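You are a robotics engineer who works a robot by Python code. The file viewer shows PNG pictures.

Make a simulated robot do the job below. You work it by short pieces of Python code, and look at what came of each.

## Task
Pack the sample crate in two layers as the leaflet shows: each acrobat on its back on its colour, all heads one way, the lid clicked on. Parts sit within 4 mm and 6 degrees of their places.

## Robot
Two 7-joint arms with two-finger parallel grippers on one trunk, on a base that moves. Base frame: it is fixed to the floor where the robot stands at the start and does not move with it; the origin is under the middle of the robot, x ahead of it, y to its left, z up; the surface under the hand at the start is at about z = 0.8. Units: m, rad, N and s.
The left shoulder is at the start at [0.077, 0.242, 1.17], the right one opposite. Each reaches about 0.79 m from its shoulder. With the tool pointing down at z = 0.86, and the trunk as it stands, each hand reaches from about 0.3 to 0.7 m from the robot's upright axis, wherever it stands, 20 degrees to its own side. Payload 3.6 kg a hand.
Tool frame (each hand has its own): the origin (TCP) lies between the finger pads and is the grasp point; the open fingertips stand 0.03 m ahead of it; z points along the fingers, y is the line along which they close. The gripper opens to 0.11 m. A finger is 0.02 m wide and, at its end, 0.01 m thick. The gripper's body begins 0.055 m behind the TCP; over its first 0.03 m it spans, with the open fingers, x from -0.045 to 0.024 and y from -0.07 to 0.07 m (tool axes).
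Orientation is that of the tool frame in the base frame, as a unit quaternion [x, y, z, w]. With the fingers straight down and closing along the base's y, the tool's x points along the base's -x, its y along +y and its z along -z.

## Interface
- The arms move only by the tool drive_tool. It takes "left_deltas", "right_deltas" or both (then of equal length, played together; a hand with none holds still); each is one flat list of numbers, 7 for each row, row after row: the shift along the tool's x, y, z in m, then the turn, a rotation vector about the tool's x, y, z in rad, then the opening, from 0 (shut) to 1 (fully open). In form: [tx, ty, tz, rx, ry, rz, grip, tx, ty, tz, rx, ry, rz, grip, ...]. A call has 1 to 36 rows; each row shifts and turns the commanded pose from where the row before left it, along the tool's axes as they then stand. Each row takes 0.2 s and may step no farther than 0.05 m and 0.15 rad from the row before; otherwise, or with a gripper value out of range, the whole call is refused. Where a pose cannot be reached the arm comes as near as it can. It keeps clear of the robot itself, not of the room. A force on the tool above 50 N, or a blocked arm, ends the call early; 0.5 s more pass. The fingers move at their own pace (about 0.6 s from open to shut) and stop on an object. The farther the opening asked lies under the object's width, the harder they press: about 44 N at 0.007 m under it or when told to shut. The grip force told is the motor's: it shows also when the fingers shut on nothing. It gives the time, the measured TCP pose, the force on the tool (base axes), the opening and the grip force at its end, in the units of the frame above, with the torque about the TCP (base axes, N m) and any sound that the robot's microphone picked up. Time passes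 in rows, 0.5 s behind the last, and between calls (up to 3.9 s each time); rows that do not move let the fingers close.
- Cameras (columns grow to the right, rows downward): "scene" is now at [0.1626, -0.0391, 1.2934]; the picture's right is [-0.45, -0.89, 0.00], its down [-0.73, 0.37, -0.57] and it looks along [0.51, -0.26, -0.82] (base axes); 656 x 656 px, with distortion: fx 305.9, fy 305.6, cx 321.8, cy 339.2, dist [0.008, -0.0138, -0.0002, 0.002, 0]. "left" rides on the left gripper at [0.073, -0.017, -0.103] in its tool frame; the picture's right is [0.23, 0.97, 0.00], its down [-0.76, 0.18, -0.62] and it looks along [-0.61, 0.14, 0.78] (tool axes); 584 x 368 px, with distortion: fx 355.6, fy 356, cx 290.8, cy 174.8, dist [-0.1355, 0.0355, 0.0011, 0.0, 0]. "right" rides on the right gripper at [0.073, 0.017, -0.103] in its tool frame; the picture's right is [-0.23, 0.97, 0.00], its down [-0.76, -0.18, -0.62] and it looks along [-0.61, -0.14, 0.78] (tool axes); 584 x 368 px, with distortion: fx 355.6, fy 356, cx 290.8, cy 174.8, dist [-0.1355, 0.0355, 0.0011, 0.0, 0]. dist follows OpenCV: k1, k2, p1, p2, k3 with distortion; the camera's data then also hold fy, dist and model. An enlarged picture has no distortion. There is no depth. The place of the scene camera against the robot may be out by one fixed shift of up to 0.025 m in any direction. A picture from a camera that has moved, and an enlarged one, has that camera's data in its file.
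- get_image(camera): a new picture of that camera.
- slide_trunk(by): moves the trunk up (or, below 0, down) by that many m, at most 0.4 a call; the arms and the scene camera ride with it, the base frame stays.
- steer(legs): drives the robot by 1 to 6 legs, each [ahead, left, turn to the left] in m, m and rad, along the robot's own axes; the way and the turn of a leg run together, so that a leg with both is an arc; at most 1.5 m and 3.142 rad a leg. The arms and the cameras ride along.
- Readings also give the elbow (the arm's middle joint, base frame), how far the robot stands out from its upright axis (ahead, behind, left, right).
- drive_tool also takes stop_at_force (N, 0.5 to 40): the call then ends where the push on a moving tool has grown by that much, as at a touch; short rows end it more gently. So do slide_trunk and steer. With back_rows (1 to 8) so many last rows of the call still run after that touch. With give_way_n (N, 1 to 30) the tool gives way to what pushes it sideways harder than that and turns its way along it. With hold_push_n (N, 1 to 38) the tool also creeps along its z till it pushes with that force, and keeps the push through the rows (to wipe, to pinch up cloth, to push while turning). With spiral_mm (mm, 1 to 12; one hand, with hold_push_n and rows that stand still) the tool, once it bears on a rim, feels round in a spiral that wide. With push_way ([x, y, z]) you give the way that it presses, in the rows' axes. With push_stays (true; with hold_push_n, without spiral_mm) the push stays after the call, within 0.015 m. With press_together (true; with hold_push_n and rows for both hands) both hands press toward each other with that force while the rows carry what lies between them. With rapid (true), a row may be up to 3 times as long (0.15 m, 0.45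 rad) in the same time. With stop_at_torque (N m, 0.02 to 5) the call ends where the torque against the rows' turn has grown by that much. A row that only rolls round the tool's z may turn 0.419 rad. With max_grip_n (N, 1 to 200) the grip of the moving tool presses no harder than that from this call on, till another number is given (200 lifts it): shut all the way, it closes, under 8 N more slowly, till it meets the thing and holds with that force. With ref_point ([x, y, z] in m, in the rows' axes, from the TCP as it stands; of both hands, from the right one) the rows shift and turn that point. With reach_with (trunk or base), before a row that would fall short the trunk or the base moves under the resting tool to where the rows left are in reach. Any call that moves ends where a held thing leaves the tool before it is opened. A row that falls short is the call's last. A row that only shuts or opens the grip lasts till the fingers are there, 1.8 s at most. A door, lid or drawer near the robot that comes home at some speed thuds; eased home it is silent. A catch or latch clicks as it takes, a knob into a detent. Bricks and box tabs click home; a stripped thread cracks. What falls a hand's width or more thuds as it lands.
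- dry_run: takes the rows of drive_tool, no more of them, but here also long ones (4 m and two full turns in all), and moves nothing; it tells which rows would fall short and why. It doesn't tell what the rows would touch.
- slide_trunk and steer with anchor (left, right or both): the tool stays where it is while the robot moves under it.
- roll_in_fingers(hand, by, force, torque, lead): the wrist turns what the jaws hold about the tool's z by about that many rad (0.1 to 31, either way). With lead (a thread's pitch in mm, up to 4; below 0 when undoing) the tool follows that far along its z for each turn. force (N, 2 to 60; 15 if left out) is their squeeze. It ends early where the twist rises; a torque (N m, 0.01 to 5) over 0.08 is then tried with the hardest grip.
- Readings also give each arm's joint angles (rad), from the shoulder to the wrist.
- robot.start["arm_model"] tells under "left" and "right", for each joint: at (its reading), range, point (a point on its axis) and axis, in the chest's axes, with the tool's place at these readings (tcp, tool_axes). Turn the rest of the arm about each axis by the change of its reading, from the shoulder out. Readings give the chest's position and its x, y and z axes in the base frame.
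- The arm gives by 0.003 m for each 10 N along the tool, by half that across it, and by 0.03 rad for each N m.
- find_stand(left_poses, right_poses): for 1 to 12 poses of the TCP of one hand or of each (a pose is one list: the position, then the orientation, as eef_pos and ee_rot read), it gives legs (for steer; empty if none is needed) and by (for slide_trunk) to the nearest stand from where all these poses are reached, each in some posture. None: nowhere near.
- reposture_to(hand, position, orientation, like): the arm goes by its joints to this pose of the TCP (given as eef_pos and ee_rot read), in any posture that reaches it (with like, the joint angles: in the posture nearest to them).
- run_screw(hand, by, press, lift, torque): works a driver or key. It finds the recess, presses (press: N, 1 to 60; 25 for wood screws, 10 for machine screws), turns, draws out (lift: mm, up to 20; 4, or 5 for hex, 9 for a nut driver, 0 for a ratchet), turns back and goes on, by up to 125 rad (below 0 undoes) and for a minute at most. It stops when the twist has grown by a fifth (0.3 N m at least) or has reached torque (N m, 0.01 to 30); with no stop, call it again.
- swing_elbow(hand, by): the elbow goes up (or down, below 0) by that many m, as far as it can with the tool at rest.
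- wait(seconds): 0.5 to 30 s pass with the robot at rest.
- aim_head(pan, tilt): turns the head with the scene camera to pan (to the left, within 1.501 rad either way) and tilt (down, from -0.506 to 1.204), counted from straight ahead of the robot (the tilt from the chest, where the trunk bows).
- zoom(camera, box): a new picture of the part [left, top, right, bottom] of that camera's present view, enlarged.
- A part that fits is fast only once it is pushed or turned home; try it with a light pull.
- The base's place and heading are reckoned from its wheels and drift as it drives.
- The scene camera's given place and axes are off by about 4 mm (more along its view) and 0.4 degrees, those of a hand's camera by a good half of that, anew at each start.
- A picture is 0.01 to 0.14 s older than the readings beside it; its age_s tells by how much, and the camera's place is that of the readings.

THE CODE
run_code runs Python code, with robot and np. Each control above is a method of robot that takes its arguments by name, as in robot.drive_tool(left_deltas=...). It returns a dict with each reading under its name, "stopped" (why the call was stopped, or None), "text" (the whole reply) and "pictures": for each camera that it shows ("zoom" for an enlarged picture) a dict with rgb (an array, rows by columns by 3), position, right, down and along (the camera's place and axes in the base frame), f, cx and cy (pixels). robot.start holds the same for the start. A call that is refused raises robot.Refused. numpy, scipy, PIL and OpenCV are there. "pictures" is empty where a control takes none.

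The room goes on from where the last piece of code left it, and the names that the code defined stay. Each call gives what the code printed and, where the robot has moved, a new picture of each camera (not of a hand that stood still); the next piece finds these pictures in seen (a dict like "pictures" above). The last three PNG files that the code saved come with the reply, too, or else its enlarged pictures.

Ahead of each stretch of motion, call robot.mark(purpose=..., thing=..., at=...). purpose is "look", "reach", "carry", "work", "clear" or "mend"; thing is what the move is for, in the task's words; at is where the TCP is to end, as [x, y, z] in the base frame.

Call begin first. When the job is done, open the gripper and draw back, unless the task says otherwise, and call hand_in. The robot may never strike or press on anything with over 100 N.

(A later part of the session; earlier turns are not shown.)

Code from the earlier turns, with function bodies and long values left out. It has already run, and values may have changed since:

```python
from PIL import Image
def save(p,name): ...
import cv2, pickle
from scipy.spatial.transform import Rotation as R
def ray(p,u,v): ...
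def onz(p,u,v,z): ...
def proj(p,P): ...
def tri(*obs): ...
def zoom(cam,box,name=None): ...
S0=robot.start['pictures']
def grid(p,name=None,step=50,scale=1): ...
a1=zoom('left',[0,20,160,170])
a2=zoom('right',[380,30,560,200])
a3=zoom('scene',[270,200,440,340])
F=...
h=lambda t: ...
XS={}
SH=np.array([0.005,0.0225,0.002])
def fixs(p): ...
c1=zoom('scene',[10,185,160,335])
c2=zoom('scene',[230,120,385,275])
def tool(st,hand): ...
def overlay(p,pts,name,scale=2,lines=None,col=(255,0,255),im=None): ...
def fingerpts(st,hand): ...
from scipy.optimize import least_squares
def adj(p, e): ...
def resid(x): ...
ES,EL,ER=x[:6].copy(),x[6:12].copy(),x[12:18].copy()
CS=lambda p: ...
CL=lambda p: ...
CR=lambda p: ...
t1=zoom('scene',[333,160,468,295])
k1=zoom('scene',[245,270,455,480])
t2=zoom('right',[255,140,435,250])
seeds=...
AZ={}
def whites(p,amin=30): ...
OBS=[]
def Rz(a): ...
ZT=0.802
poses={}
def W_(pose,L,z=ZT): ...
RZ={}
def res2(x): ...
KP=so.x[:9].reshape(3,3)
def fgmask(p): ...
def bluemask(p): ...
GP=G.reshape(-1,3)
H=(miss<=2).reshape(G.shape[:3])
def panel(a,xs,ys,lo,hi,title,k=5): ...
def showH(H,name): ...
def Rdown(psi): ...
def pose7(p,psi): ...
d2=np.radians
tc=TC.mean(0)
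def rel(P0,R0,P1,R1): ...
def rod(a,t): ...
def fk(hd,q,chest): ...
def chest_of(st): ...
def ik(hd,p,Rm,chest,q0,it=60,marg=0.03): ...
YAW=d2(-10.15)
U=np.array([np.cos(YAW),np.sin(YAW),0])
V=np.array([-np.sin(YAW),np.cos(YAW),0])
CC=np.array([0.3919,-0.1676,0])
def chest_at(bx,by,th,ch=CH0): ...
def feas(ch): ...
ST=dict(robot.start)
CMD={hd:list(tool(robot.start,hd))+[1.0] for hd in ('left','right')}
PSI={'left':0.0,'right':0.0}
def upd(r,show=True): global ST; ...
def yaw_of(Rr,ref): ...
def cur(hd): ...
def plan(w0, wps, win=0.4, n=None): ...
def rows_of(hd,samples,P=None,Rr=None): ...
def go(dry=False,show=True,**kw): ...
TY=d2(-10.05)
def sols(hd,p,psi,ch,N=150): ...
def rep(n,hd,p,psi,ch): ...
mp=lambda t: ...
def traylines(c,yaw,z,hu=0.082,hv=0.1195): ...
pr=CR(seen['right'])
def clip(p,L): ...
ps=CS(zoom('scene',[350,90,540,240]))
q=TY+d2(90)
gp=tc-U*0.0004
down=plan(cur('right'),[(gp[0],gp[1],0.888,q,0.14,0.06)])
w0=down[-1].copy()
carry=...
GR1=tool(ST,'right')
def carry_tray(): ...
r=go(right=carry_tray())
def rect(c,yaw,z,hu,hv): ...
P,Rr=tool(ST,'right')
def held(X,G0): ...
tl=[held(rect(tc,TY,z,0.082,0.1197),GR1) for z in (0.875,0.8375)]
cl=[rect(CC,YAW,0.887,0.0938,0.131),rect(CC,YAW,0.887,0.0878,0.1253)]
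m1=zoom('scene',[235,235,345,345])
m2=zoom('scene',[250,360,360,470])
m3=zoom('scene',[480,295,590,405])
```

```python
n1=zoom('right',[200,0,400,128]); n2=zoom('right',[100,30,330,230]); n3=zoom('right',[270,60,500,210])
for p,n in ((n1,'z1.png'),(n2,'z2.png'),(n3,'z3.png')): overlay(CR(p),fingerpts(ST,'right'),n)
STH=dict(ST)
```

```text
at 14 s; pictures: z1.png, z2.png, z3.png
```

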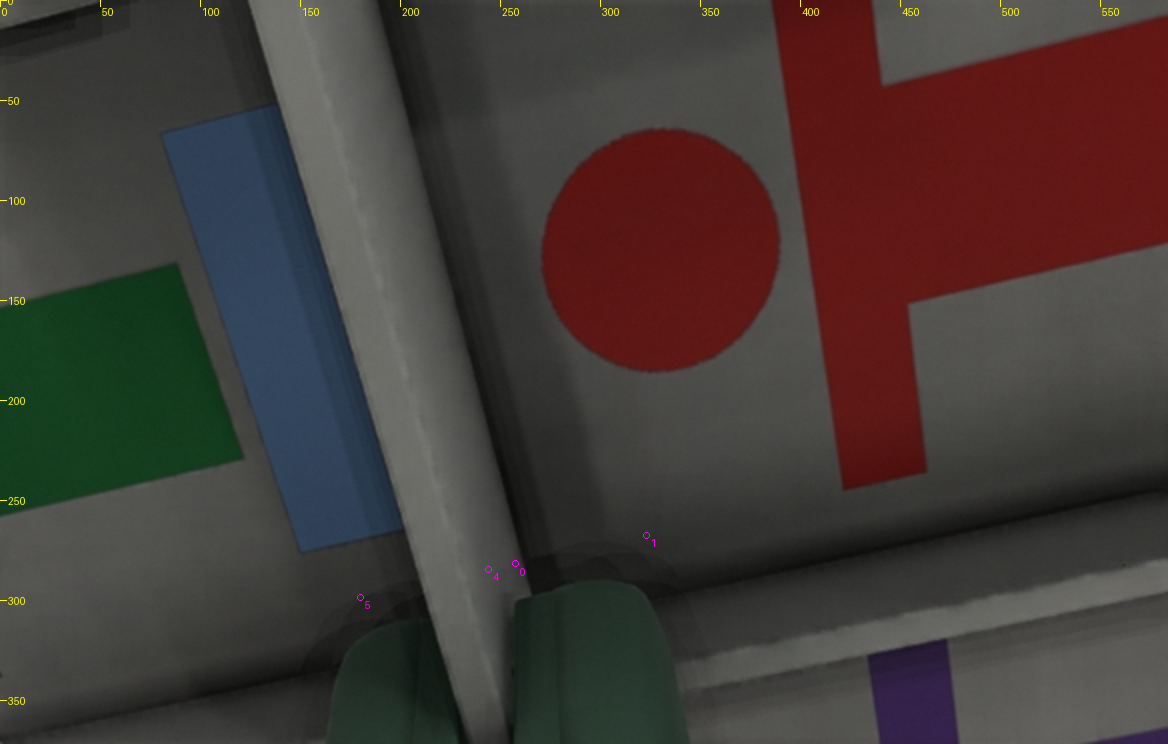

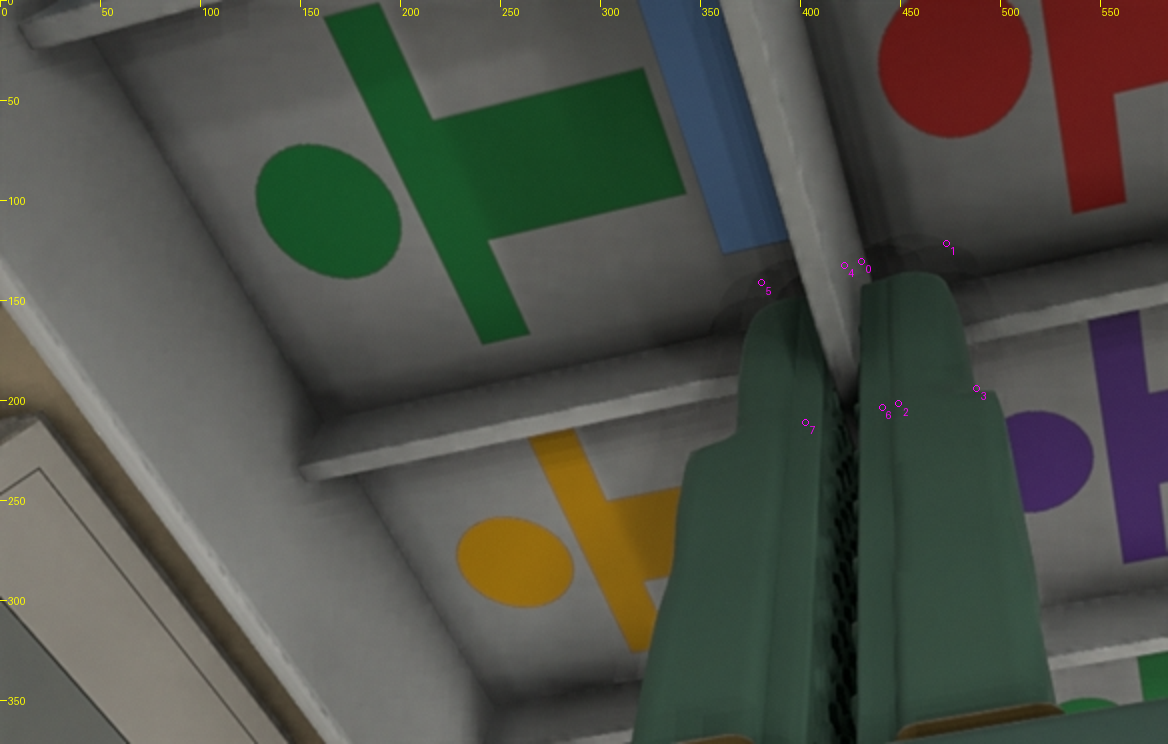

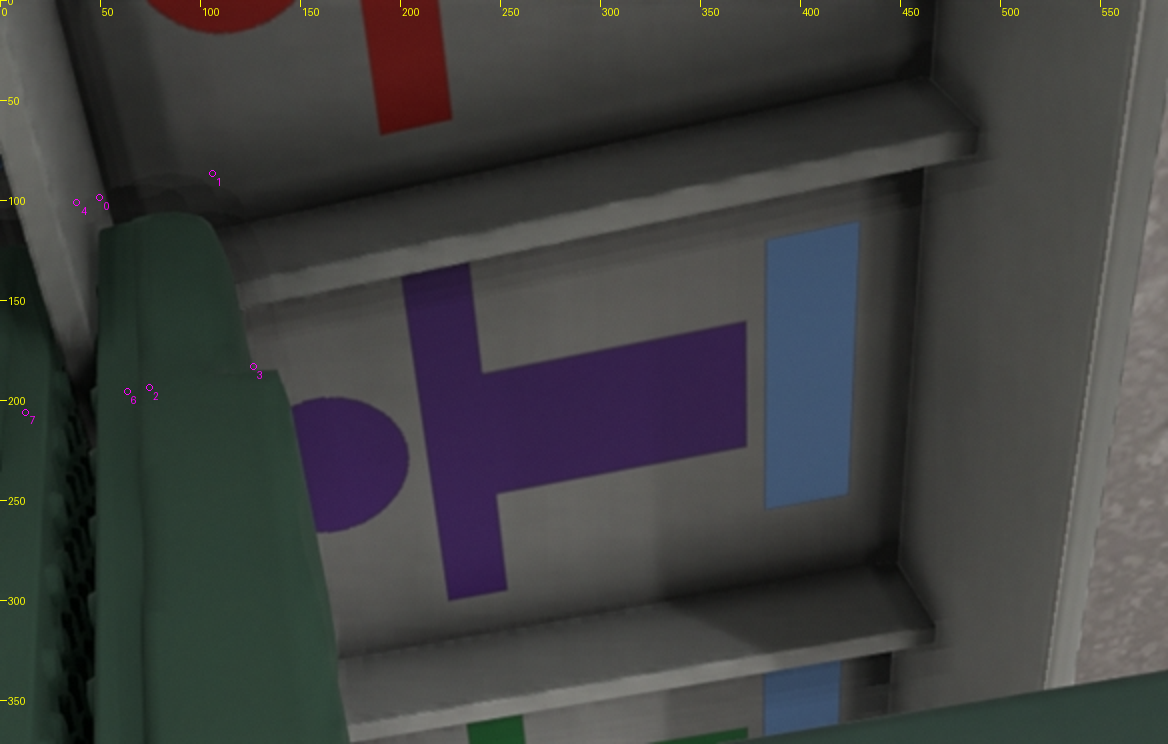

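```python
PSraw=dict(ps); 
# undo the correction that was put on ps
def unadj(q,e):
    M2=np.array([q['right'],q['down'],q['along']]).T; M=M2@R.from_rotvec(-e[3:6]).as_matrix(); p=dict(q)
    p['right'],p['down'],p['along']=M.T; p['position']=q['position']-M@e[:3]; return p
PSraw=unadj(ps,ES); PSraw['position']=PSraw['position']-SH
PRraw=unadj(pr,ER)
RAWOBS=[]
for i,k,p,uv,s in OBS:
    RAWOBS.append((i,k,'s' if s==3.0 else 'r',AZ[i] if s==3.0 else RZ[i],uv,s))
par0=dict(sh=SH.copy(),es=ES.copy(),el=EL.copy(),er=ER.copy(),
  crate=[CC[0],CC[1],YAW,0.887],cdim=[0.0938,0.131,0.0878,0.1253],stack=[tc[0],tc[1],TY,0.8375],
  tdim=[0.082,0.1197,0.0375,0.0405,0.0592,0.003],pic=[0.023,0.012,0.006,0.023,-0.02,0.008,-0.03,-0.023,0.017],hold=np.zeros(6),
  KP=KP.ravel(),free=np.array([XS[k] for k in 'CG']).ravel(),fw=[0.0097,0.03],**{f'p{i}':poses[i] for i in poses})
def pack(d): return np.concatenate([np.ravel(v) for v in d.values()]).astype(float)
def unpack(x,d):
    o={};i=0
    for k,v in d.items(): n=np.size(v); o[k]=x[i:i+n]; i+=n
    return o
def cam(kind,p,a):
    if kind=='s':
        q=dict(p);q['position']=np.array(p['position'])+a['sh']; return adj(q,a['es'])
    return adj(p,a['er' if kind=='r' else 'el'])
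def tpt(a,f):
    HU,HV,HT,pu,pv,zf=a['tdim']; hu,a1_,a0,aw,b0,bw,c0,c1_,cw=a['pic']
    if f[0]=='c': return np.array([f[1]*HU,f[2]*HV,f[3]*HT])
    j,n,s=f; cu=pu if j<4 else -pu; cv=(1.5-j%4)*pv
    du,dv={'h':(hu,0),'a1':(a1_,aw),'a0':(a0,aw),'j':(a0,bw),'b':(b0,bw),'c0':(c0,cw),'c1':(c1_,cw)}[n]
    return np.array([cu+du,cv+s*dv,zf])
def stackW(a,L): return Rz(a['stack'][2])@L+[a['stack'][0],a['stack'][1],a['stack'][3]]
HELD=[('s',m1,[(('c',1,1,1),(199,260)),((0,'h',0),(645,634)),((0,'a1',1),(426,773)),((0,'a0',1),(441,831)),((0,'a1',-1),(916,668)),((0,'a0',-1),(935,724)),((0,'j',1),(601,799)),((0,'j',-1),(780,759)),((1,'a1',1),(1074,633)),((1,'a0',1),(1097,689)),((1,'j',1),(1248,657))]),
('s',m2,[(('c',-1,1,1),(445,558)),(('c',-1,1,0),(497,773)),((4,'a1',1),(450,55)),((4,'a0',1),(470,133)),((4,'j',1),(654,88)),((4,'j',-1),(860,35)),((4,'b',1),(748,408)),((4,'b',-1),(966,350))]),
('s',m3,[(('c',-1,-1,1),(1092,417)),(('c',-1,-1,0),(778,698)),((7,'a1',-1),(272,191)),((7,'a0',-1),(319,251)),((7,'j',-1),(176,289)),((7,'b',1),(199,595)),((7,'b',-1),(376,547))]),
('r',n1,[((6,'h',0),(661,250)),((6,'a1',1),(843,490)),((6,'a0',1),(928,471)),((6,'j',1),(908,304)),((6,'j',-1),(882,86)),((2,'b',-1),(177,263)),((2,'b',1),(245,459)),((2,'c1',-1),(162,133)),((2,'c1',1),(301,552))]),
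('r',n2,[((2,'h',0),(328,211)),((2,'a1',-1),(324,17)),((2,'a0',-1),(380,3)),((2,'a1',1),(483,344)),((2,'a0',1),(530,333)),((2,'j',-1),(434,120)),((2,'j',1),(488,240)),((1,'h',0),(515,562)),((1,'j',-1),(608,501)),((1,'j',1),(644,581))]),
('r',n3,[((5,'a1',1),(448,601)),((5,'a0',1),(508,590)),((5,'j',-1),(482,373)),((5,'j',1),(497,494)),((5,'b',-1),(746,321)),((5,'b',1),(746,446)),((5,'c1',-1),(766,239)),((5,'c0',-1),(860,222)),((5,'c1',1),(765,509)),((5,'c0',1),(849,494))])]
REST=[('s',t1,[(('c',-1,1,1),(301,773)),(('c',-1,-1,1),(1256,583)),(('c',1,-1,1),(927,227)),(('c',1,1,1),(70,377)),(('c',-1,1,0),(283,909)),(('c',-1,-1,0),(1201,718)),(('c',-1,1,-1),(269,1031)),((4,'h',0),(311,707)),((5,'h',0),(533,663)),((6,'h',0),(751,621)),((7,'h',0),(964,578)),((0,'h',0),(199,521)),((1,'h',0),(411,481)),((2,'h',0),(618,442)),((3,'h',0),(821,405))]),
('r',t2,[(('c',-1,1,1),(1095,315)),(('c',-1,-1,1),(85,359)),(('c',-1,1,0),(1050,219)),(('c',-1,-1,0),(92,262)),(('c',-1,1,-1),(1011,131)),((4,'h',0),(894,422)),((5,'h',0),(671,431)),((6,'h',0),(448,441)),((7,'h',0),(228,450))]),
('l',a1,[(('c',-1,1,-1),(409,522)),((5,'h',0),(42,647))]),
('s',PSraw,[(('c',-1,1,1),(337,807)),(('c',-1,-1,1),(1212,657)),(('c',1,-1,1),(850,393)),(('c',1,1,1),(88,502)),(('c',-1,1,0),(305,955)),(('c',-1,1,-1),(283,1086)),((6,'h',0),(712,722))]),
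('r',PRraw,[((2,'h',0),(332,114)),((6,'h',0),(630,41)),((2,'a1',1),(400,178)),((2,'b',1),(500,103)),((6,'a0',1),(712,110)),((5,'c0',1),(856,256)),((5,'b',-1),(819,189)),((4,'c0',1),(854,396))])]
CRATE=[('s',k1,[((-1,1,0),(191,972)),((-1,-1,0),(1261,667)),((1,-1,0),(940,120)),((1,1,0),(54,324)),((-1,1,1),(208,940)),((-1,-1,1),(1229,652)),((1,-1,1),(932,137)),((1,1,1),(78,335))]),
('s',m1,[((1,1,0),(172,611)),((1,1,1),(238,640))]),('s',m2,[((-1,1,0),(410,1038)),((-1,1,1),(470,933))]),('s',m3,[((-1,-1,0),(926,852)),((-1,-1,1),(822,807))]),
('l',a1,[((1,-1,0),(205,150)),((1,-1,1),(231,136))]),('r',a2,[((1,-1,1),(503,267))]),('s',a3,[((1,-1,0),(969,804))])]
STv=dict(robot.start); 
HOV={'right_eef_pos':[0.684,-0.4769,0.92],'right_ee_rot':[-0.645,0.764,-0.001,0.0],'right_grip_width':0.0275}
FING=[('s',c1,robot.start,'left',(1,1),(1175,1170),4),('s',c2,robot.start,'left',(1,-1),(530,1255),4),('s',c2,robot.start,'left',(-1,-1),(452,1135),6),('s',PSraw,HOV,'right',(-1,-1),(586,492),2),('s',PSraw,HOV,'right',(1,-1),(652,484),2),('r',n1,STH,'right',(1,1),(515,600),4)]
def heldW(a,L,st=STH,G0=GR1):
    T=G0[1].inv().apply(stackW(a,L)-G0[0]); T=R.from_rotvec(a['hold'][3:]).apply(T)+a['hold'][:3]
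    P,Rr=tool(st,'right'); return Rr.apply(T)+P,T
def resB(x,show=False):
    a=unpack(x,par0); r=[]
    def add(n,c,X,obs,s):
        e=(proj(c,np.array(X))-np.array([h(t) for t in obs]))/s; r.extend(e.ravel())
        if show: print(n,(e*s).round(1).ravel())
    for k,p,L in HELD: add('held',cam(k,p,a),[heldW(a,tpt(a,f))[0] for f,t in L],[t for f,t in L],1.5)
    for k,p,L in REST: add('rest',cam(k,p,a),[stackW(a,tpt(a,f)) for f,t in L],[t for f,t in L],1.5)
    for k,p,L in CRATE: add('crate',cam(k,p,a),[Rz(a['crate'][2])@[f[0]*a['cdim'][2*f[2]],f[1]*a['cdim'][2*f[2]+1],0]+[a['crate'][0],a['crate'][1],a['crate'][3]] for f,t in L],[t for f,t in L],1.5)
    for k,p,st,hd,sg,t,s in FING:
        P,Rr=tool(st,hd); add('fing',cam(k,p,a),[P+Rr.apply([sg[0]*a['fw'][0],sg[1]*st[hd+'_grip_width']/2,a['fw'][1]])],[t],s)
    for j,kk in enumerate('CG'):
        for k,p,t in (('l',a1,F[kk][0]),('r',a2,F[kk][1]),('s',a3,F[kk][2])): add('free',cam(k,p,a),[a['free'][3*j:3*j+3]],[t],1.5)
    K=a['KP'].reshape(3,3); cc={}
    for i,k,kind,p,uv,s in RAWOBS:
        if (i,kind) not in cc: cc[i,kind]=cam(kind,p,a)
        r.extend((proj(cc[i,kind],W_(a[f'p{i}'],K[k]))[0]-uv)/(s*1.5))
    r+=[(K[0,0]-0.035)*1e4,K[0,1]*1e4,(K[1,0]-K[2,0])*1e4]
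    r+=[heldW(a,np.array([0,0,0.03]))[1][1]/0.0002]
    r+=list(a['hold']/[0.0004,0.002,0.0004,0.008,0.003,0.008])
    r+=list(a['sh']/0.02)+list(a['es']/[.003,.003,.005,.005,.005,.005])+list(a['el']/[.002,.002,.003,.003,.003,.003])+list(a['er']/[.002,.002,.003,.003,.003,.003])
    r+=[(a['fw'][0]-0.0097)/0.0005,(a['fw'][1]-0.03)/0.0005]
    return np.array(r)
so=least_squares(resB,pack(par0),loss='soft_l1',x_scale=0.001); A_=unpack(so.x,par0); rr=resB(so.x,True)
for k in list(par0)[:12]+['fw']: print(k,A_[k])
print('cost',so.cost,len(rr))
```

```text
held [-1.2  0.4  0.1 -0.5  0.3  0.   0.3  0.  -1.1  0.3 -0.3  0.1 -0.2 -1.2  0.  -0.7  0.4  0.6  0.1 -0.  -0.4 -0.3]
held [ 0.3  0.9  0.8 -0.2  0.1 -0.   0.4  0.2 -0.1 -0.5  0.  -0.1  0.4 -0.  -0.1 -0.2]
held [ 0.3 -1.2 -2.   0.3 -0.3 -0.3  1.3  0.5 -0.4  0.1  0.   0.   0.2  0.2]
held [-0.4  2.4  0.1  0.2  0.1  0.3  0.4 -0.4  0.9 -0.3  0.4 -0.9 -0.1 -0.7  0.1 -0.1  0.5  0.2]
held [ 1.1  0.8 -0.1 -0.9 -0.4 -1.2 -0.  -0.1  0.3  0.1 -0.5 -0.5 -0.1 -0.3  0.6  0.4 -0.6 -0.1 -0.4 -0.1]
held [-0.1 -0.3 -0.1 -0.2  0.4  0.4 -0.1  0.1 -0.3  0.4 -0.2  0.8 -0.   0.9  0.3 -0.3 -0.4 -0.  -0.3 -0.2]
rest [-0.6  1.2  0.6  0.4  0.3 -0.9 -0.6 -0.1  0.3 -0.4  0.3 -0.  -0.1 -0.7 -0.5  0.3  0.1  0.4 -0.  -0.  -0.2  0.5  0.1  0.1 -0.   0.4 -0.   0.7 -0.3  0.4]
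rest [ 0.2 -0.1  0.   0.1  0.1 -0.3  0.  -0.1 -0.8  0.2 -0.1 -0.4 -0.1 -0.2  0.6 -0.5  0.5 -0.3]
rest [-0.6  0.8  0.9  0.3]
rest [-0.1  1.4  0.3 -0.4  1.1 -1.7  0.5  0.5  1.3  0.1 -0.7 -0.7  0.2  0.8]
rest [-0.2  0.8 -0.6  0.8 -0.6  0.7  0.2  0.4 -0.4  0.3 -0.2 -0.1 -1.1 -0.  -0.2  0.2]
crate [-1.3 -0.1  0.4  0.2  0.2 -0.2 -0.1 -0.6 -0.3  0.3  0.4  0.4 -0.3  0.2 -0.6 -0.3]
crate [ 0.5 -0.   0.1  0.4]
crate [ 0.5 -0.3 -0.3  0.3]
crate [ 0.8 -0.5 -1.   0.2]
crate [ 0.5 -0.3 -0.5 -0.2]
crate [0.4 0.8]
crate [-0.3 -0.2]
fing [-0.3  0.2]
fing [-5.4  2.5]
fing [-4.9  1.9]
fing [ 0.1 -1.1]
fing [-1.  -2.1]
fing [-6.2 -5.5]
free [-0.1  0.1]
free [-0.  -0.1]
free [-0.1  0. ]
free [-0.1 -0.2]
free [-0.1 -0.2]
free [-0.3 -0.2]
sh [0.0039 0.0185 0.0057]
es [-0.0003 -0.     -0.0004 -0.0048 -0.0102  0.0032]
el [ 0.0003  0.0004  0.0011 -0.001   0.0015 -0.0012]
er [ 0.0009 -0.0015 -0.0023  0.0019  0.0015  0.0027]
crate [ 0.3908 -0.166  -0.1774  0.8887]
cdim [0.0936 0.1307 0.0879 0.1254]
stack [ 0.6816 -0.4741 -0.1765  0.838 ]
tdim [0.0821 0.1194 0.037  0.0404 0.059  0.0024]
pic [ 0.0231  0.0121  0.0051  0.022  -0.0219  0.008  -0.033  -0.0239  0.017 ]
hold [-0.0021 -0.0009  0.0003 -0.0025 -0.0001  0.0018]
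KP [ 0.035   0.      0.0199  0.0117  0.0228  0.0243  0.0117 -0.0219  0.0137]
free [ 0.6003 -0.1691  0.8048  0.618  -0.1586  0.8319]
fw [0.0093 0.03  ]
cost 28.154530712806643 433
at 14 s; pictures: none, as the robot has not moved
```

```python
CAL=A_
CS=lambda p:cam('s',p,CAL); CR=lambda p:cam('r',p,CAL); CL=lambda p:cam('l',p,CAL)
CC=np.array([*CAL['crate'][:2],0]);YAW=CAL['crate'][2];ZR=CAL['crate'][3]
U=np.array([np.cos(YAW),np.sin(YAW),0]);V=np.array([-np.sin(YAW),np.cos(YAW),0])
KP=CAL['KP'].reshape(3,3)
for i in poses: poses[i]=CAL[f'p{i}'].copy()
def cf(X): X=np.atleast_2d(X)-CC; return np.stack([X@U,X@V,X[:,2]],1)
Xc=np.array([heldW(CAL,tpt(CAL,('c',a,b,0)))[0] for a,b in ((-1,1),(-1,-1),(1,-1),(1,1))]); print(cf(Xc),cf(Xc).mean(0))
print('inner crate',cf(np.array([onz(CS(m2),*h((525,860)),ZR-0.004),onz(CS(m3),*h((737,785)),ZR-0.004),onz(CS(k1),*h((877,328)),0.8045),onz(CS(k1),*h((148,508)),0.8045)])))
print(cf(tri((CS(k1),*h((877,328))),(CL(a1),*h((441,33))))[0]))
print(ST['left_eef_pos'],ST['left_ee_rot'],ST['left_joint angles'],ST['robot x, y, heading'])
print(ST['right_eef_pos'],fk('right',np.array(ST['right_joint angles']),chest_of(ST))[0])
P,Rr=tool(ST,'right');print('cam in tool',Rr.inv().apply(n1['position']-P), 'at hover',R.from_quat(HOV['right_ee_rot']).inv().apply(PRraw['position']-np.array(HOV['right_eef_pos'])),'start',tool(robot.start,'right')[1].inv().apply(a2['position']-tool(robot.start,'right')[0]))
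print(m1['position'],PSraw['position'],seen['scene']['position'])
```

```text
[[-0.082   0.1207  0.9012]
 [-0.0822 -0.1181  0.8995]
 [ 0.082  -0.1183  0.8992]
 [ 0.0823  0.1206  0.9009]] [0.     0.0012 0.9002]
inner crate [[-0.0827  0.1205  0.8847]
 [-0.083  -0.1242  0.8847]
 [ 0.0839 -0.1211  0.8045]
 [ 0.0835  0.1198  0.8045]]
[[ 0.0841 -0.1213  0.8044]]
[0.42, 0.2511, 0.9405] [0.768, 0.641, -0.001, -0.001] [2.035, 1.077, -1.272, 2.278, 2.751, -2.325, 0.361] [-0.0019, -0.0005, 0.002]
[0.3904, -0.1687, 0.9487] [ 0.3896 -0.1665  0.9492]
cam in tool [ 0.0718  0.0168 -0.1038] at hover [ 0.0734  0.0176 -0.1033] start [ 0.0738  0.0162 -0.1031]
[ 0.2422 -0.0388  1.1359] [ 0.2414 -0.0389  1.1367] [ 0.2422 -0.0388  1.1359]
at 14 s; pictures: none, as the robot has not moved
```

```python
CAMT={'right':np.array([0.073,0.017,-0.103]),'left':np.array([0.073,-0.017,-0.103])}
def camlog(r,hd='right'):
    P,Rr=tool(r,hd); p=r['pictures'][hd]; M=np.array([p['right'],p['down'],p['along']]).T
    print('cam in tool',Rr.inv().apply(p['position']-P),(Rr.inv()*R.from_matrix(M)).as_euler('ZYX',degrees=True).round(2))
c=cur('right'); t=c.copy(); t[:3]-=V*0.0012
rows=[]
S=[(*t[:2],c[2]-0.004,c[3],0)]+[(*t[:2],c[2]-0.004-k*0.0135,c[3],0) for k in range(1,8)]
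robot.mark(purpose='carry',thing='first tray',at=[float(t[0]),float(t[1]),0.853])
r=go(right=S,stop_at_force=5); camlog(r); print(r['right_wrist_torque'])
```

```text
t 18.7 stopped stopped in row 8 (right hand): the force on the tool changed by as much as was asked; the commanded pose now lies on the row's line, as far along as the tool got {}
right [ 0.3919 -0.1675  0.8523] err [0.0017 0.0024 0.0021] ypr [79.86  0.32 -0.03] w 0.0021 gf 27.0 F [0.4, -0.1, -0.4] q [-0.799, 2.337, 1.23, 2.431, 2.227, -1.6, 0.637] chest [0.1196, 0.0003, 1.0209]
Traceback (most recent call last):
  File "code32", line 10, in <module>
    r=go(right=S,stop_at_force=5); camlog(r); print(r['right_wrist_torque'])
                                   ~~~~~~^^^
  File "code32", line 4, in camlog
    P,Rr=tool(r,hd); p=r['pictures'][hd]; M=np.array([p['right'],p['down'],p['along']]).T
                       ~~~~~~~~~~~~~^^^^
KeyError: 'right'
at 19 s; pictures: scene, right
```

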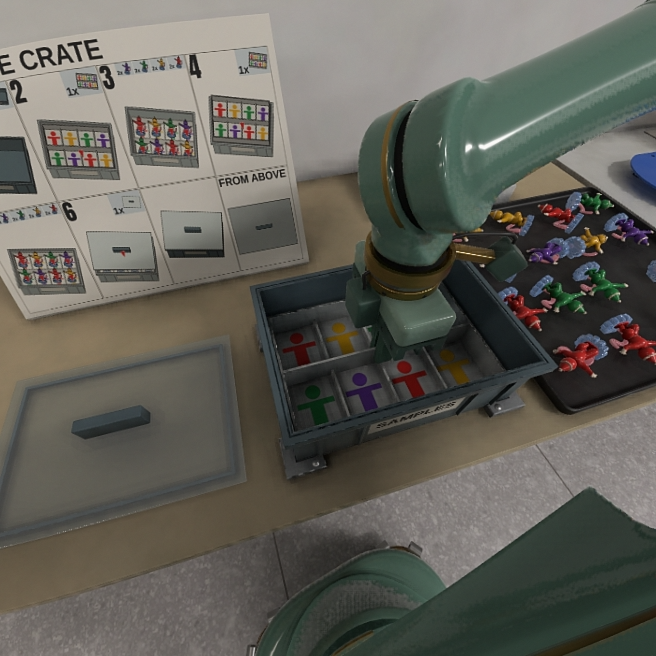

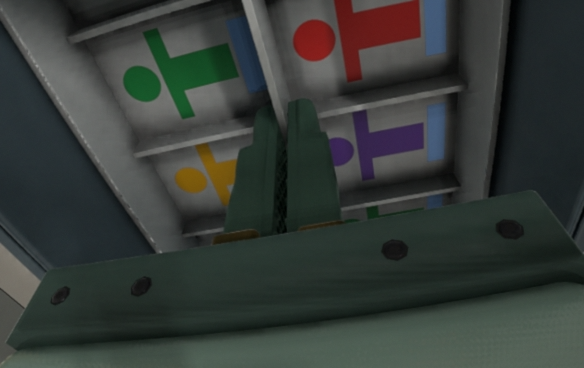

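```python
def camlog(hd='right',p=None):
    p=p or seen[hd]
    P,Rr=tool(ST,hd); M=np.array([p['right'],p['down'],p['along']]).T
    print('cam in tool',Rr.inv().apply(p['position']-P),(Rr.inv()*R.from_matrix(M)).as_euler('ZYX',degrees=True).round(2))
camlog(); print(r['text'])
TRAY=[CC[0],CC[1],YAW,0.8044]
def trayW(L,T=None):
    T=T if T is not None else TRAY
    return np.atleast_2d(L)@Rz(T[2]).T+[T[0],T[1],T[3]]
def piclines(js=range(8)):
    out=[]
    hu,a1_,a0,aw,b0,bw,c0,c1_,cw=CAL['pic']
    for j in js:
        g=lambda n,s:tpt(CAL,(j,n,s))
        out.append(np.array([g('a1',1),g('a1',-1),g('a0',-1),g('j',-1),g('b',-1),g('b',1),g('j',1),g('a0',1),g('a1',1)]))
        out.append(np.array([g('c1',1),g('c1',-1),g('c0',-1),g('c0',1),g('c1',1)]))
        t=np.linspace(0,2*np.pi,25); out.append(g('h',0)+0.009*np.stack([np.cos(t),np.sin(t),0*t],1))
    return out
cl=[rect(CC,YAW,ZR,*CAL['cdim'][:2]),rect(CC,YAW,ZR,*CAL['cdim'][2:])]
p=zoom('scene',[245,280,420,455]); im=overlay(CS(p),None,None,lines=[trayW(l) for l in piclines()]+[rect(TRAY,TRAY[2],TRAY[3]+0.037,0.0821,0.1194)]); overlay(CS(p),None,'z1.png',lines=cl,col=(0,255,0),im=im)
p=seen['right']; overlay(CR(p),None,'z2.png',lines=clip(CR(p),[trayW(l) for l in piclines()]))
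```

```text
cam in tool [ 0.0744  0.0183 -0.104 ] [103.18  -0.02 -38.65]
time_s: 18.7
left_eef_pos: [0.42, 0.2511, 0.9405]
left_ee_rot: [0.768, 0.641, -0.001, -0.001]
left_wrist_force: [-0.2, -0.5, 0.3]
left_wrist_torque: [0.03, 0.0, -0.01]
left_grip_width: 0.0552
left_grasp_force: 0.1
left_joint angles: [2.037, 1.077, -1.272, 2.278, 2.752, -2.325, 0.361]
left_elbow: [0.3094, 0.5008, 1.0453]
right_eef_pos: [0.3919, -0.1675, 0.8523]
right_ee_rot: [-0.642, 0.767, -0.002, -0.002]
right_wrist_force: [0.4, -0.1, -0.4]
right_wrist_torque: [0.01, -0.02, 0.01]
right_grip_width: 0.0021
right_grasp_force: 27.0
right_joint angles: [-0.799, 2.337, 1.23, 2.431, 2.227, -1.6, 0.637]
right_elbow: [0.3557, -0.446, 1.1048]
right joints allow a turn about the tool's z of: [2.618, -3.84]
trunk travel left (down, up): [-0.135, 0.628]
robot x, y, heading: [-0.0019, -0.0005, 0.002]
stands out: [0.48, 0.27, 0.57, 0.517]
chest position: [0.1196, 0.0003, 1.0209]
chest axes: [[0.9429, 0.0, -0.3329], [0.0, 1.0, 0.0], [0.3329, 0.0, 0.9429]]
head pan, tilt: [-0.464, 0.963]
stopped in row 8 (right hand): the force on the tool changed by as much as was asked; the commanded pose now lies on the row's line, as far along as the tool got
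at 19 s; pictures: z1.png, z2.png
```

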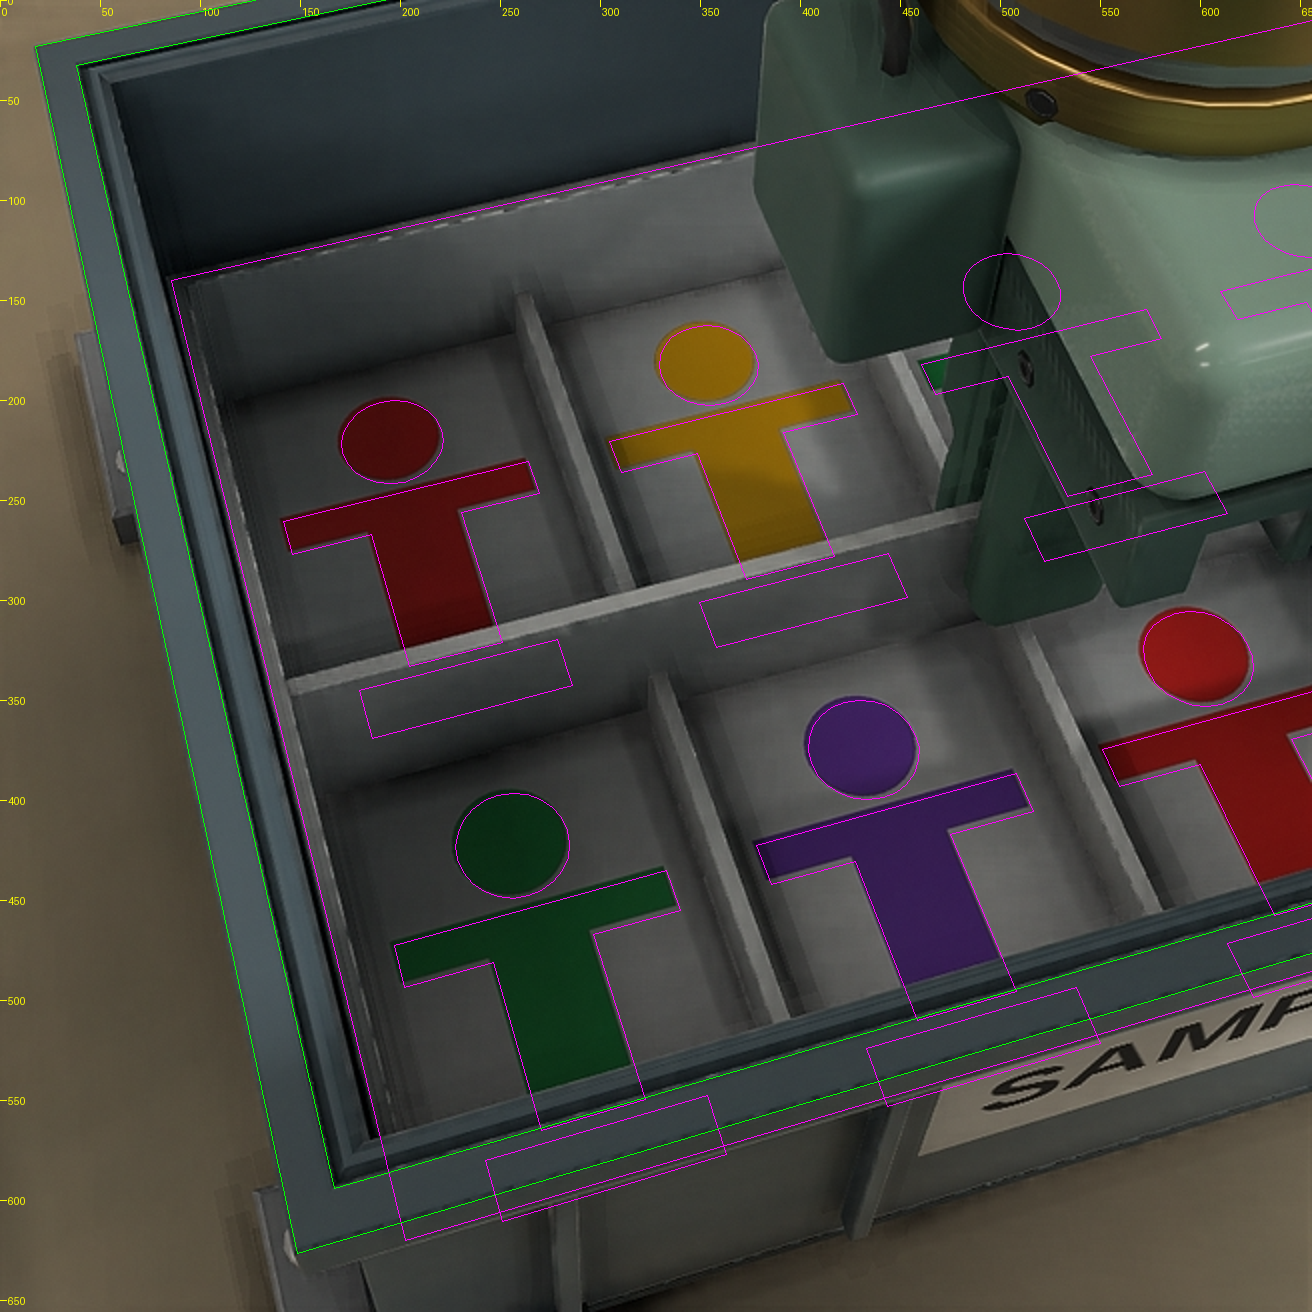

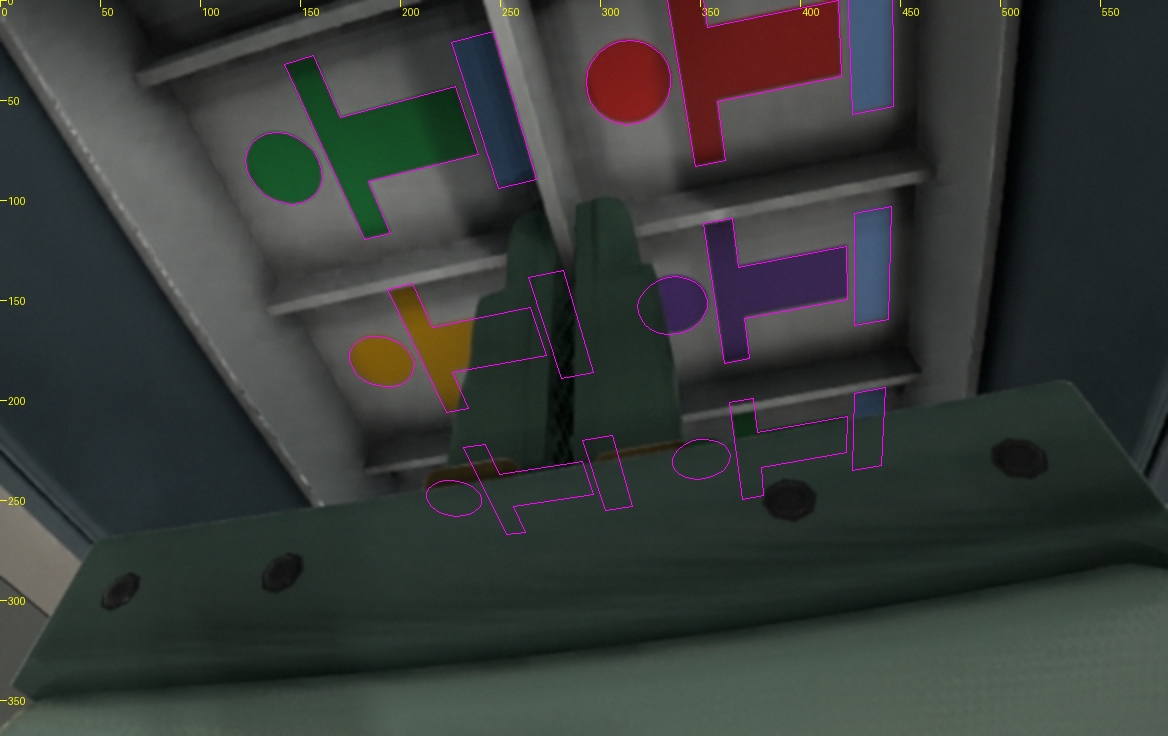

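```python
CAMT={'right':np.array([0.0732,0.0171,-0.1033]),'left':np.array([0.0732,-0.0171,-0.1033])}
def Mof(p):
    Uu,_,Vt=np.linalg.svd(np.array([p['right'],p['down'],p['along']]).T); return R.from_matrix(Uu@Vt)
for nm,st,p,hd in (('start',robot.start,S0['right'],'right'),('hov',HOV,PRraw,'right'),('held',STH,n1,'right'),('now',ST,seen['right'],'right'),('startL',robot.start,S0['left'],'left'),('nowL',ST,robot.get_image(camera='left')['pictures']['left'],'left')):
    P,Rr=tool(st,hd); print(nm,Rr.inv().apply(p['position']-P),(Rr.inv()*Mof(p)).as_euler('ZYX',degrees=True).round(2))
```

```text
start [ 0.0738  0.0162 -0.1031] [103.15  -0.14 -38.6 ]
hov [ 0.0734  0.0176 -0.1033] [103.21   0.1  -38.45]
held [ 0.0718  0.0168 -0.1038] [103.16  -0.09 -38.56]
now [ 0.0744  0.0183 -0.104 ] [103.18  -0.02 -38.65]
startL [ 0.0729 -0.0172 -0.1027] [ 76.85   0.05 -38.59]
nowL [ 0.0722 -0.0168 -0.1017] [ 76.84   0.11 -38.6 ]
at 19 s; pictures: none, as the robot has not moved
```

```python
RCAM={'right':R.from_euler('ZYX',[103.16,0,-38.58],degrees=True),'left':R.from_euler('ZYX',[76.84,0,-38.58],degrees=True)}
CAMT={'right':np.array([0.0731,0.0171,-0.1031]),'left':np.array([0.0731,-0.0171,-0.1031])}
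def tool_from(p,hd):
    Rr=Mof(p)*RCAM[hd].inv(); return np.array(p['position'])-Rr.apply(CAMT[hd]),Rr
def fixst(st,p,hd):
    s=dict(st);P,Rr=tool_from(p,hd); s[hd+'_eef_pos']=P; s[hd+'_ee_rot']=Rr.as_quat(); return s
STH=fixst(STH,n1,'right'); HOV=fixst(HOV,PRraw,'right'); STS=fixst(fixst(robot.start,S0['left'],'left'),S0['right'],'right')
print(STH['right_eef_pos'],HOV['right_eef_pos'],STS['left_eef_pos'],STS['right_eef_pos'],tool_from(seen['right'],'right')[0])
FING=[('s',c1,STS,'left',(1,1),(1175,1170),4),('s',c2,STS,'left',(1,-1),(530,1255),4),('s',c2,STS,'left',(-1,-1),(452,1135),6),('s',PSraw,HOV,'right',(-1,-1),(586,492),2),('s',PSraw,HOV,'right',(1,-1),(652,484),2),('r',n1,STH,'right',(1,1),(515,600),3),
 ('r',a2,STS,'right',(1,1),(330,231),3),('r',PRraw,HOV,'right',(1,1),(636,190),2),('l',a1,STS,'left',(1,-1),(901,280),3)]
GR1=(np.array([0.6824,-0.4766,0.8870]),Rdown(TY+d2(90)))
def heldW(a,L):
    T=GR1[1].inv().apply(stackW(a,L)-GR1[0]); T=R.from_rotvec(a['hold'][3:]).apply(T)+a['hold'][:3]*[4,1,4]
    P,Rr=tool(STH,'right'); return Rr.apply(T)+P,T
par0={k:np.array(v) for k,v in CAL.items()}
so=least_squares(resB,pack(par0),loss='soft_l1',x_scale=0.001); A_=unpack(so.x,par0)
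import io,contextlib
b=io.StringIO()
with contextlib.redirect_stdout(b): resB(so.x,True)
print([l for l in b.getvalue().split('\n') if l.startswith('fing')])
for k in list(par0)[:12]+['fw']: print(k,A_[k])
print(so.cost)
```

```text
[ 0.3911 -0.1676  0.9494] [ 0.6833 -0.4772  0.9201] [ 0.3473 -0.0218  1.165 ] [ 0.3154 -0.4811  1.1754] [ 0.3906 -0.1684  0.8533]
['fing [1.8 2. ]', 'fing [-2.8  4.1]', 'fing [-3.6  1.8]', 'fing [ 1.4 -0.5]', 'fing [ 1.2 -1.8]', 'fing [-5.7  1.3]', 'fing [-1.2  0.2]', 'fing [-1.8  1.1]', 'fing [ 1.3 -0.5]']
sh [0.0043 0.019  0.0052]
es [-0.0003 -0.     -0.0003 -0.0041 -0.0095  0.0038]
el [ 0.0015  0.0003  0.0017 -0.0016 -0.0004 -0.0017]
er [ 0.0004 -0.0014 -0.0018  0.002   0.0022  0.0036]
crate [ 0.3913 -0.1659 -0.1782  0.8881]
cdim [0.0937 0.1308 0.088  0.1255]
stack [ 0.682  -0.4742 -0.1775  0.838 ]
tdim [0.0822 0.1194 0.037  0.0405 0.059  0.0025]
pic [ 0.0231  0.012   0.0051  0.022  -0.022   0.008  -0.0331 -0.024   0.017 ]
hold [-0.0001 -0.0009  0.0002 -0.0002 -0.0044 -0.0024]
KP [ 0.035   0.      0.0197  0.0117  0.0228  0.0241  0.0117 -0.0219  0.0135]
free [ 0.6008 -0.169   0.8046  0.6185 -0.1586  0.8317]
fw [0.0096 0.03  ]
25.330872546673305
at 19 s; pictures: none, as the robot has not moved
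```

```python
CAL=A_
CC=np.array([*CAL['crate'][:2],0]);YAW=CAL['crate'][2];ZR=CAL['crate'][3]
U=np.array([np.cos(YAW),np.sin(YAW),0]);V=np.array([-np.sin(YAW),np.cos(YAW),0])
KP=CAL['KP'].reshape(3,3)
for i in poses: poses[i]=CAL[f'p{i}'].copy()
TRAY=[CC[0]+0.0002,CC[1]+0.0002,YAW,0.8042]
PIC={}
def sync(hds=('right',)):
    for hd in hds:
        PIC[hd]=robot.get_image(camera=hd)['pictures'][hd]; P,Rr=tool_from(PIC[hd],hd)
        ST[hd+'_eef_pos']=P; ST[hd+'_ee_rot']=Rr.as_quat()
def go(dry=False,show=True,**kw):
    args={};S={}
    hds=[hd for hd in ('left','right') if hd in kw]
    for hd in hds: S[hd]=np.array(kw.pop(hd)); args[hd+'_deltas']=rows_of(hd,S[hd])
    if dry:
        t=robot.dry_run(**args)['text']
        if show: print('dry',{k:len(v) for k,v in S.items()},t)
        return t
    r=robot.drive_tool(**args,**kw)
    for hd in S: PSI[hd]=S[hd][-1][3]; CMD[hd][2]=S[hd][-1][4]
    upd(r,show=False); sync(hds)
    if show:
        print('t',r.get('time_s'),'stopped',r.get('stopped'),{k:v for k,v in r.items() if 'sound' in k or 'short' in k or 'heard' in k}, [l for l in r['text'].split('\n') if ':' not in l[:45]])
        for hd in S:
            P,Rr=tool(ST,hd); e=(Rr*Rdown(S[hd][-1][3]).inv()).as_euler('ZYX',degrees=True)
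            print(hd,P,'err',((P-S[hd][-1][:3])*1000).round(1),'ypr err',e.round(2),'w',r.get(hd+'_grip_width'),'gf',r.get(hd+'_grasp_force'),'F',r.get(hd+'_wrist_force'),'q',r.get(hd+'_joint angles'),'chest',r.get('chest position'))
    return r
AX=d2(5.7); GL=np.array([-0.0105,-0.0039,0]); ZG=ZT+0.0175+0.03; OPEN=0.034/0.11; REL=0.028/0.11
def near(a,ref): return a+2*np.pi*np.round((ref-a)/(2*np.pi))
def grasp_of(pose,psi_hint):
    g=W_(pose,GL)[0]; a=pose[2]+AX; a=a+np.pi*np.round((psi_hint-a)/np.pi); return g[0],g[1],a
HP=GP[H.ravel()]; HPs=HP[HP[:,2]>0.015][::7]
for i in poses:
    gx_,gy_,a=grasp_of(poses[i],0); best=9
    for j in poses:
        if j==i: continue
        X=(W_(poses[j],HPs)-[gx_,gy_,0])@Rz(a); d=np.hypot(np.maximum(np.abs(X[:,0])-0.01,0),np.maximum(np.abs(X[:,1])-0.031,0)).min(); best=min(best,d)
    print(i,seeds[i][2],round(best*1000),round(np.degrees(poses[i][2]+AX)),end=' | ')
sync(('right','left'))
def to_hover(i,hint,rel_open=REL,zup=0.95):
    c=cur('right'); x,y,a=grasp_of(poses[i],d2(hint)); c0=c.copy(); c0[4]=rel_open
    d=np.array([x,y])-c[:2]; L=np.linalg.norm(d); f=max(0.5,1-0.06/L); mid=c[:2]+d*f
    S=plan(c0,[(c[0],c[1],c[2]+0.02,c[3],rel_open,0.1),(c[0],c[1],zup,c[3],rel_open,0.2),(*mid,0.93,c[3]+(a-c[3])*max(f,0.85),OPEN),(x,y,0.884,a,OPEN,0.16)])
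    return np.vstack([c0,S]),(x,y)
S,xy=to_hover(4,47,rel_open=0.15,zup=0.935)
t=go(dry=True,right=S)
if 'every row' in t:
    robot.mark(purpose='clear',thing='first tray',at=[*map(float,S[5][:3])])
    robot.mark(purpose='reach',thing='green acrobat',at=[float(xy[0]),float(xy[1]),ZG])
    r=go(right=S)
```

```text
1 Y 33 -125 | 2 Y 28 34 | 3 R 19 18 | 4 G 26 -133 | 5 P 22 31 | 6 P 16 93 | 7 Y 12 -99 | 8 P 23 168 | 9 R 15 176 | 10 G 13 -172 | 11 G 18 166 | 12 Y 23 -113 | 13 R 19 96 | 14 R 20 166 | 15 P 29 -8 | 16 G 24 100 | dry {'right': 19} every row is in reach
t 22.8 stopped None {} ["right joints allow a turn about the tool's z of: [3.665, -2.443]"]
right [ 0.4997 -0.6759  0.8811] err [-1.  -1.  -2.9] ypr err [ 0.23 -0.17  0.46] w 0.0342 gf 0.1 F [0.1, 0.0, -0.4] q [-0.789, 1.864, 1.114, 0.885, 2.351, -1.991, -0.59] chest [0.1213, -0.0001, 1.0207]
at 23 s; pictures: scene, right
```

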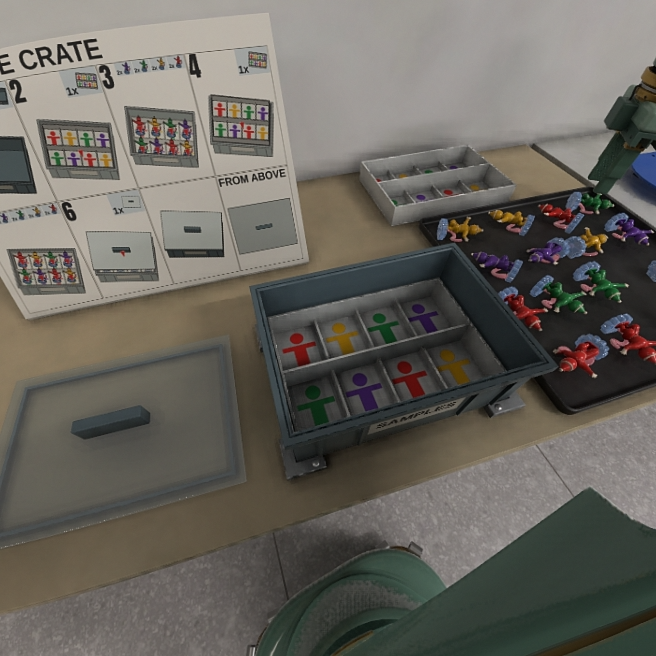

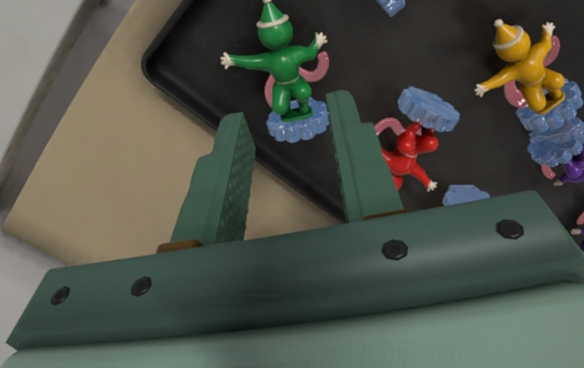

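```python
def boxfor(camname,p,X,pad=14):
    uv=proj(p,X); Wd,Ht=(656,656) if camname=='scene' else (584,368)
    l,t=uv.min(0)-pad; r_,b=uv.max(0)+pad
    w=max(r_-l,(b-t)*Wd/Ht,Wd/6); hh=w*Ht/Wd; cx,cy=(l+r_)/2,(t+b)/2
    w=min(w,Wd);hh=min(hh,Ht)
    l=np.clip(cx-w/2,0,Wd-w); t=np.clip(cy-hh/2,0,Ht-hh); return [l,t,l+w,t+hh]
BB=np.array([[x,y,z] for x in (-0.034,0.036) for y in (-0.024,0.025) for z in (0.008,0.028)])
def whites2(p,amin):
    rgb=cv2.GaussianBlur(p['rgb'],(0,0),0.8).astype(float); mx=rgb.max(2);mn=rgb.min(2); s=(mx-mn)/np.maximum(mx,1)
    m=((s<0.30)&(s>0.06)&(mx>70)&(rgb[...,0]-rgb[...,2]>0.06*mx)&(rgb[...,1]-rgb[...,2]>0.02*mx)&(rgb[...,0]>=rgb[...,1])).astype(np.uint8)
    m=cv2.morphologyEx(m,cv2.MORPH_OPEN,np.ones((3,3),np.uint8))
    n,lab,stt,cen=cv2.connectedComponentsWithStats(m)
    return [(cen[k],stt[k]) for k in range(1,n) if stt[k,4]>=amin]
def find_kp(p,X,tol=0.005):
    # X: predicted keypoints in the base frame; gives {k: pixel}
    uv=proj(p,X); out={}; Ht,Wd=p['rgb'].shape[:2]
    sc=p['f']/((X-p['position'])@np.array(p['along']))
    Wt=whites2(p,(0.0012*sc.min())**2)
    for k in range(3):
        best=None
        for c,s in Wt:
            d=np.linalg.norm(c-uv[k])/sc[k]; area=s[4]/sc[k]**2*1e6
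            lo,hi=(4,16) if k==0 else (10,42)
            if d<tol and lo<area<hi and s[0]>1 and s[1]>1 and s[0]+s[2]<Wd-1 and s[1]+s[3]<Ht-1 and (best is None or d<best[0]): best=(d,c,area)
        if best: out[k]=best[1]; print('   kp',k,'off %.1f mm'%(best[0]*1000),'area %.1f'%best[2],end='')
    print(); return out
from scipy.ndimage import binary_erosion
HS=GP[(H&~binary_erosion(H)).ravel()]; HS=HS[HS[:,2]>0]
def outline(p,X,im,col=(255,0,255),scale=2):
    uv=np.round((proj(p,X)+0.5)*scale).astype(int); m=np.zeros((im.height,im.width),np.uint8)
    rad=max(1,int(0.0004*scale*p['f']/np.linalg.norm(X.mean(0)-p['position'])))
    for u,v in uv:
        if -5<u<im.width+5 and -5<v<im.height+5: cv2.circle(m,(int(u),int(v)),rad,1,-1)
    a=np.array(im); cs,_=cv2.findContours(m,cv2.RETR_EXTERNAL,cv2.CHAIN_APPROX_NONE); cv2.drawContours(a,cs,-1,col,1); return Image.fromarray(a)
def fit_lying(pose,z=ZT,camname='right',name='z1.png',sig=(0.003,0.003,0.025),tol=0.005,extra=None):
    C=CR if camname=='right' else CS
    base=C(PIC['right'] if camname=='right' else robot.get_image(camera='scene')['pictures']['scene'])
    p=C(zoom(camname,boxfor(camname,base,W_(pose,BB,z))))
    kp=find_kp(p,W_(pose,KP,z),tol); sc=p['f']/np.linalg.norm(W_(pose,KP,z)[0]-p['position'])
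    f=lambda x:np.concatenate([(proj(p,W_(x,KP[k],z))[0]-kp[k])/sc/0.0003 for k in kp]+[(x-pose)/sig])
    so=least_squares(f,pose,x_scale=0.001); x=so.x
    print('  shift mm',((x-pose)[:2]*1000).round(1),'turn',np.degrees(x[2]-pose[2]).round(1),'res mm',(so.fun[:-3]*0.3).round(2))
    if name:
        im=overlay(p,W_(x,KP,z),None,lines=extra); outline(p,W_(x,HS,z),im).save(name)
    return x,len(kp)
x,n=fit_lying(poses[4])
x2,n=fit_lying(poses[4],camname='scene',name='z2.png')
```

```text
kp 0 off 1.2 mm area 11.0   kp 1 off 1.0 mm area 25.8   kp 2 off 1.7 mm area 25.8
  shift mm [-1.3 -0.2] turn 0.6 res mm [-0.06 -0.16  0.08  0.03 -0.02  0.17]
   kp 0 off 0.4 mm area 8.4   kp 2 off 0.5 mm area 32.3
  shift mm [ 0.5 -1. ] turn -0.9 res mm [-0.1   0.05  0.09 -0.03]
at 23 s; pictures: z1.png, z2.png
```

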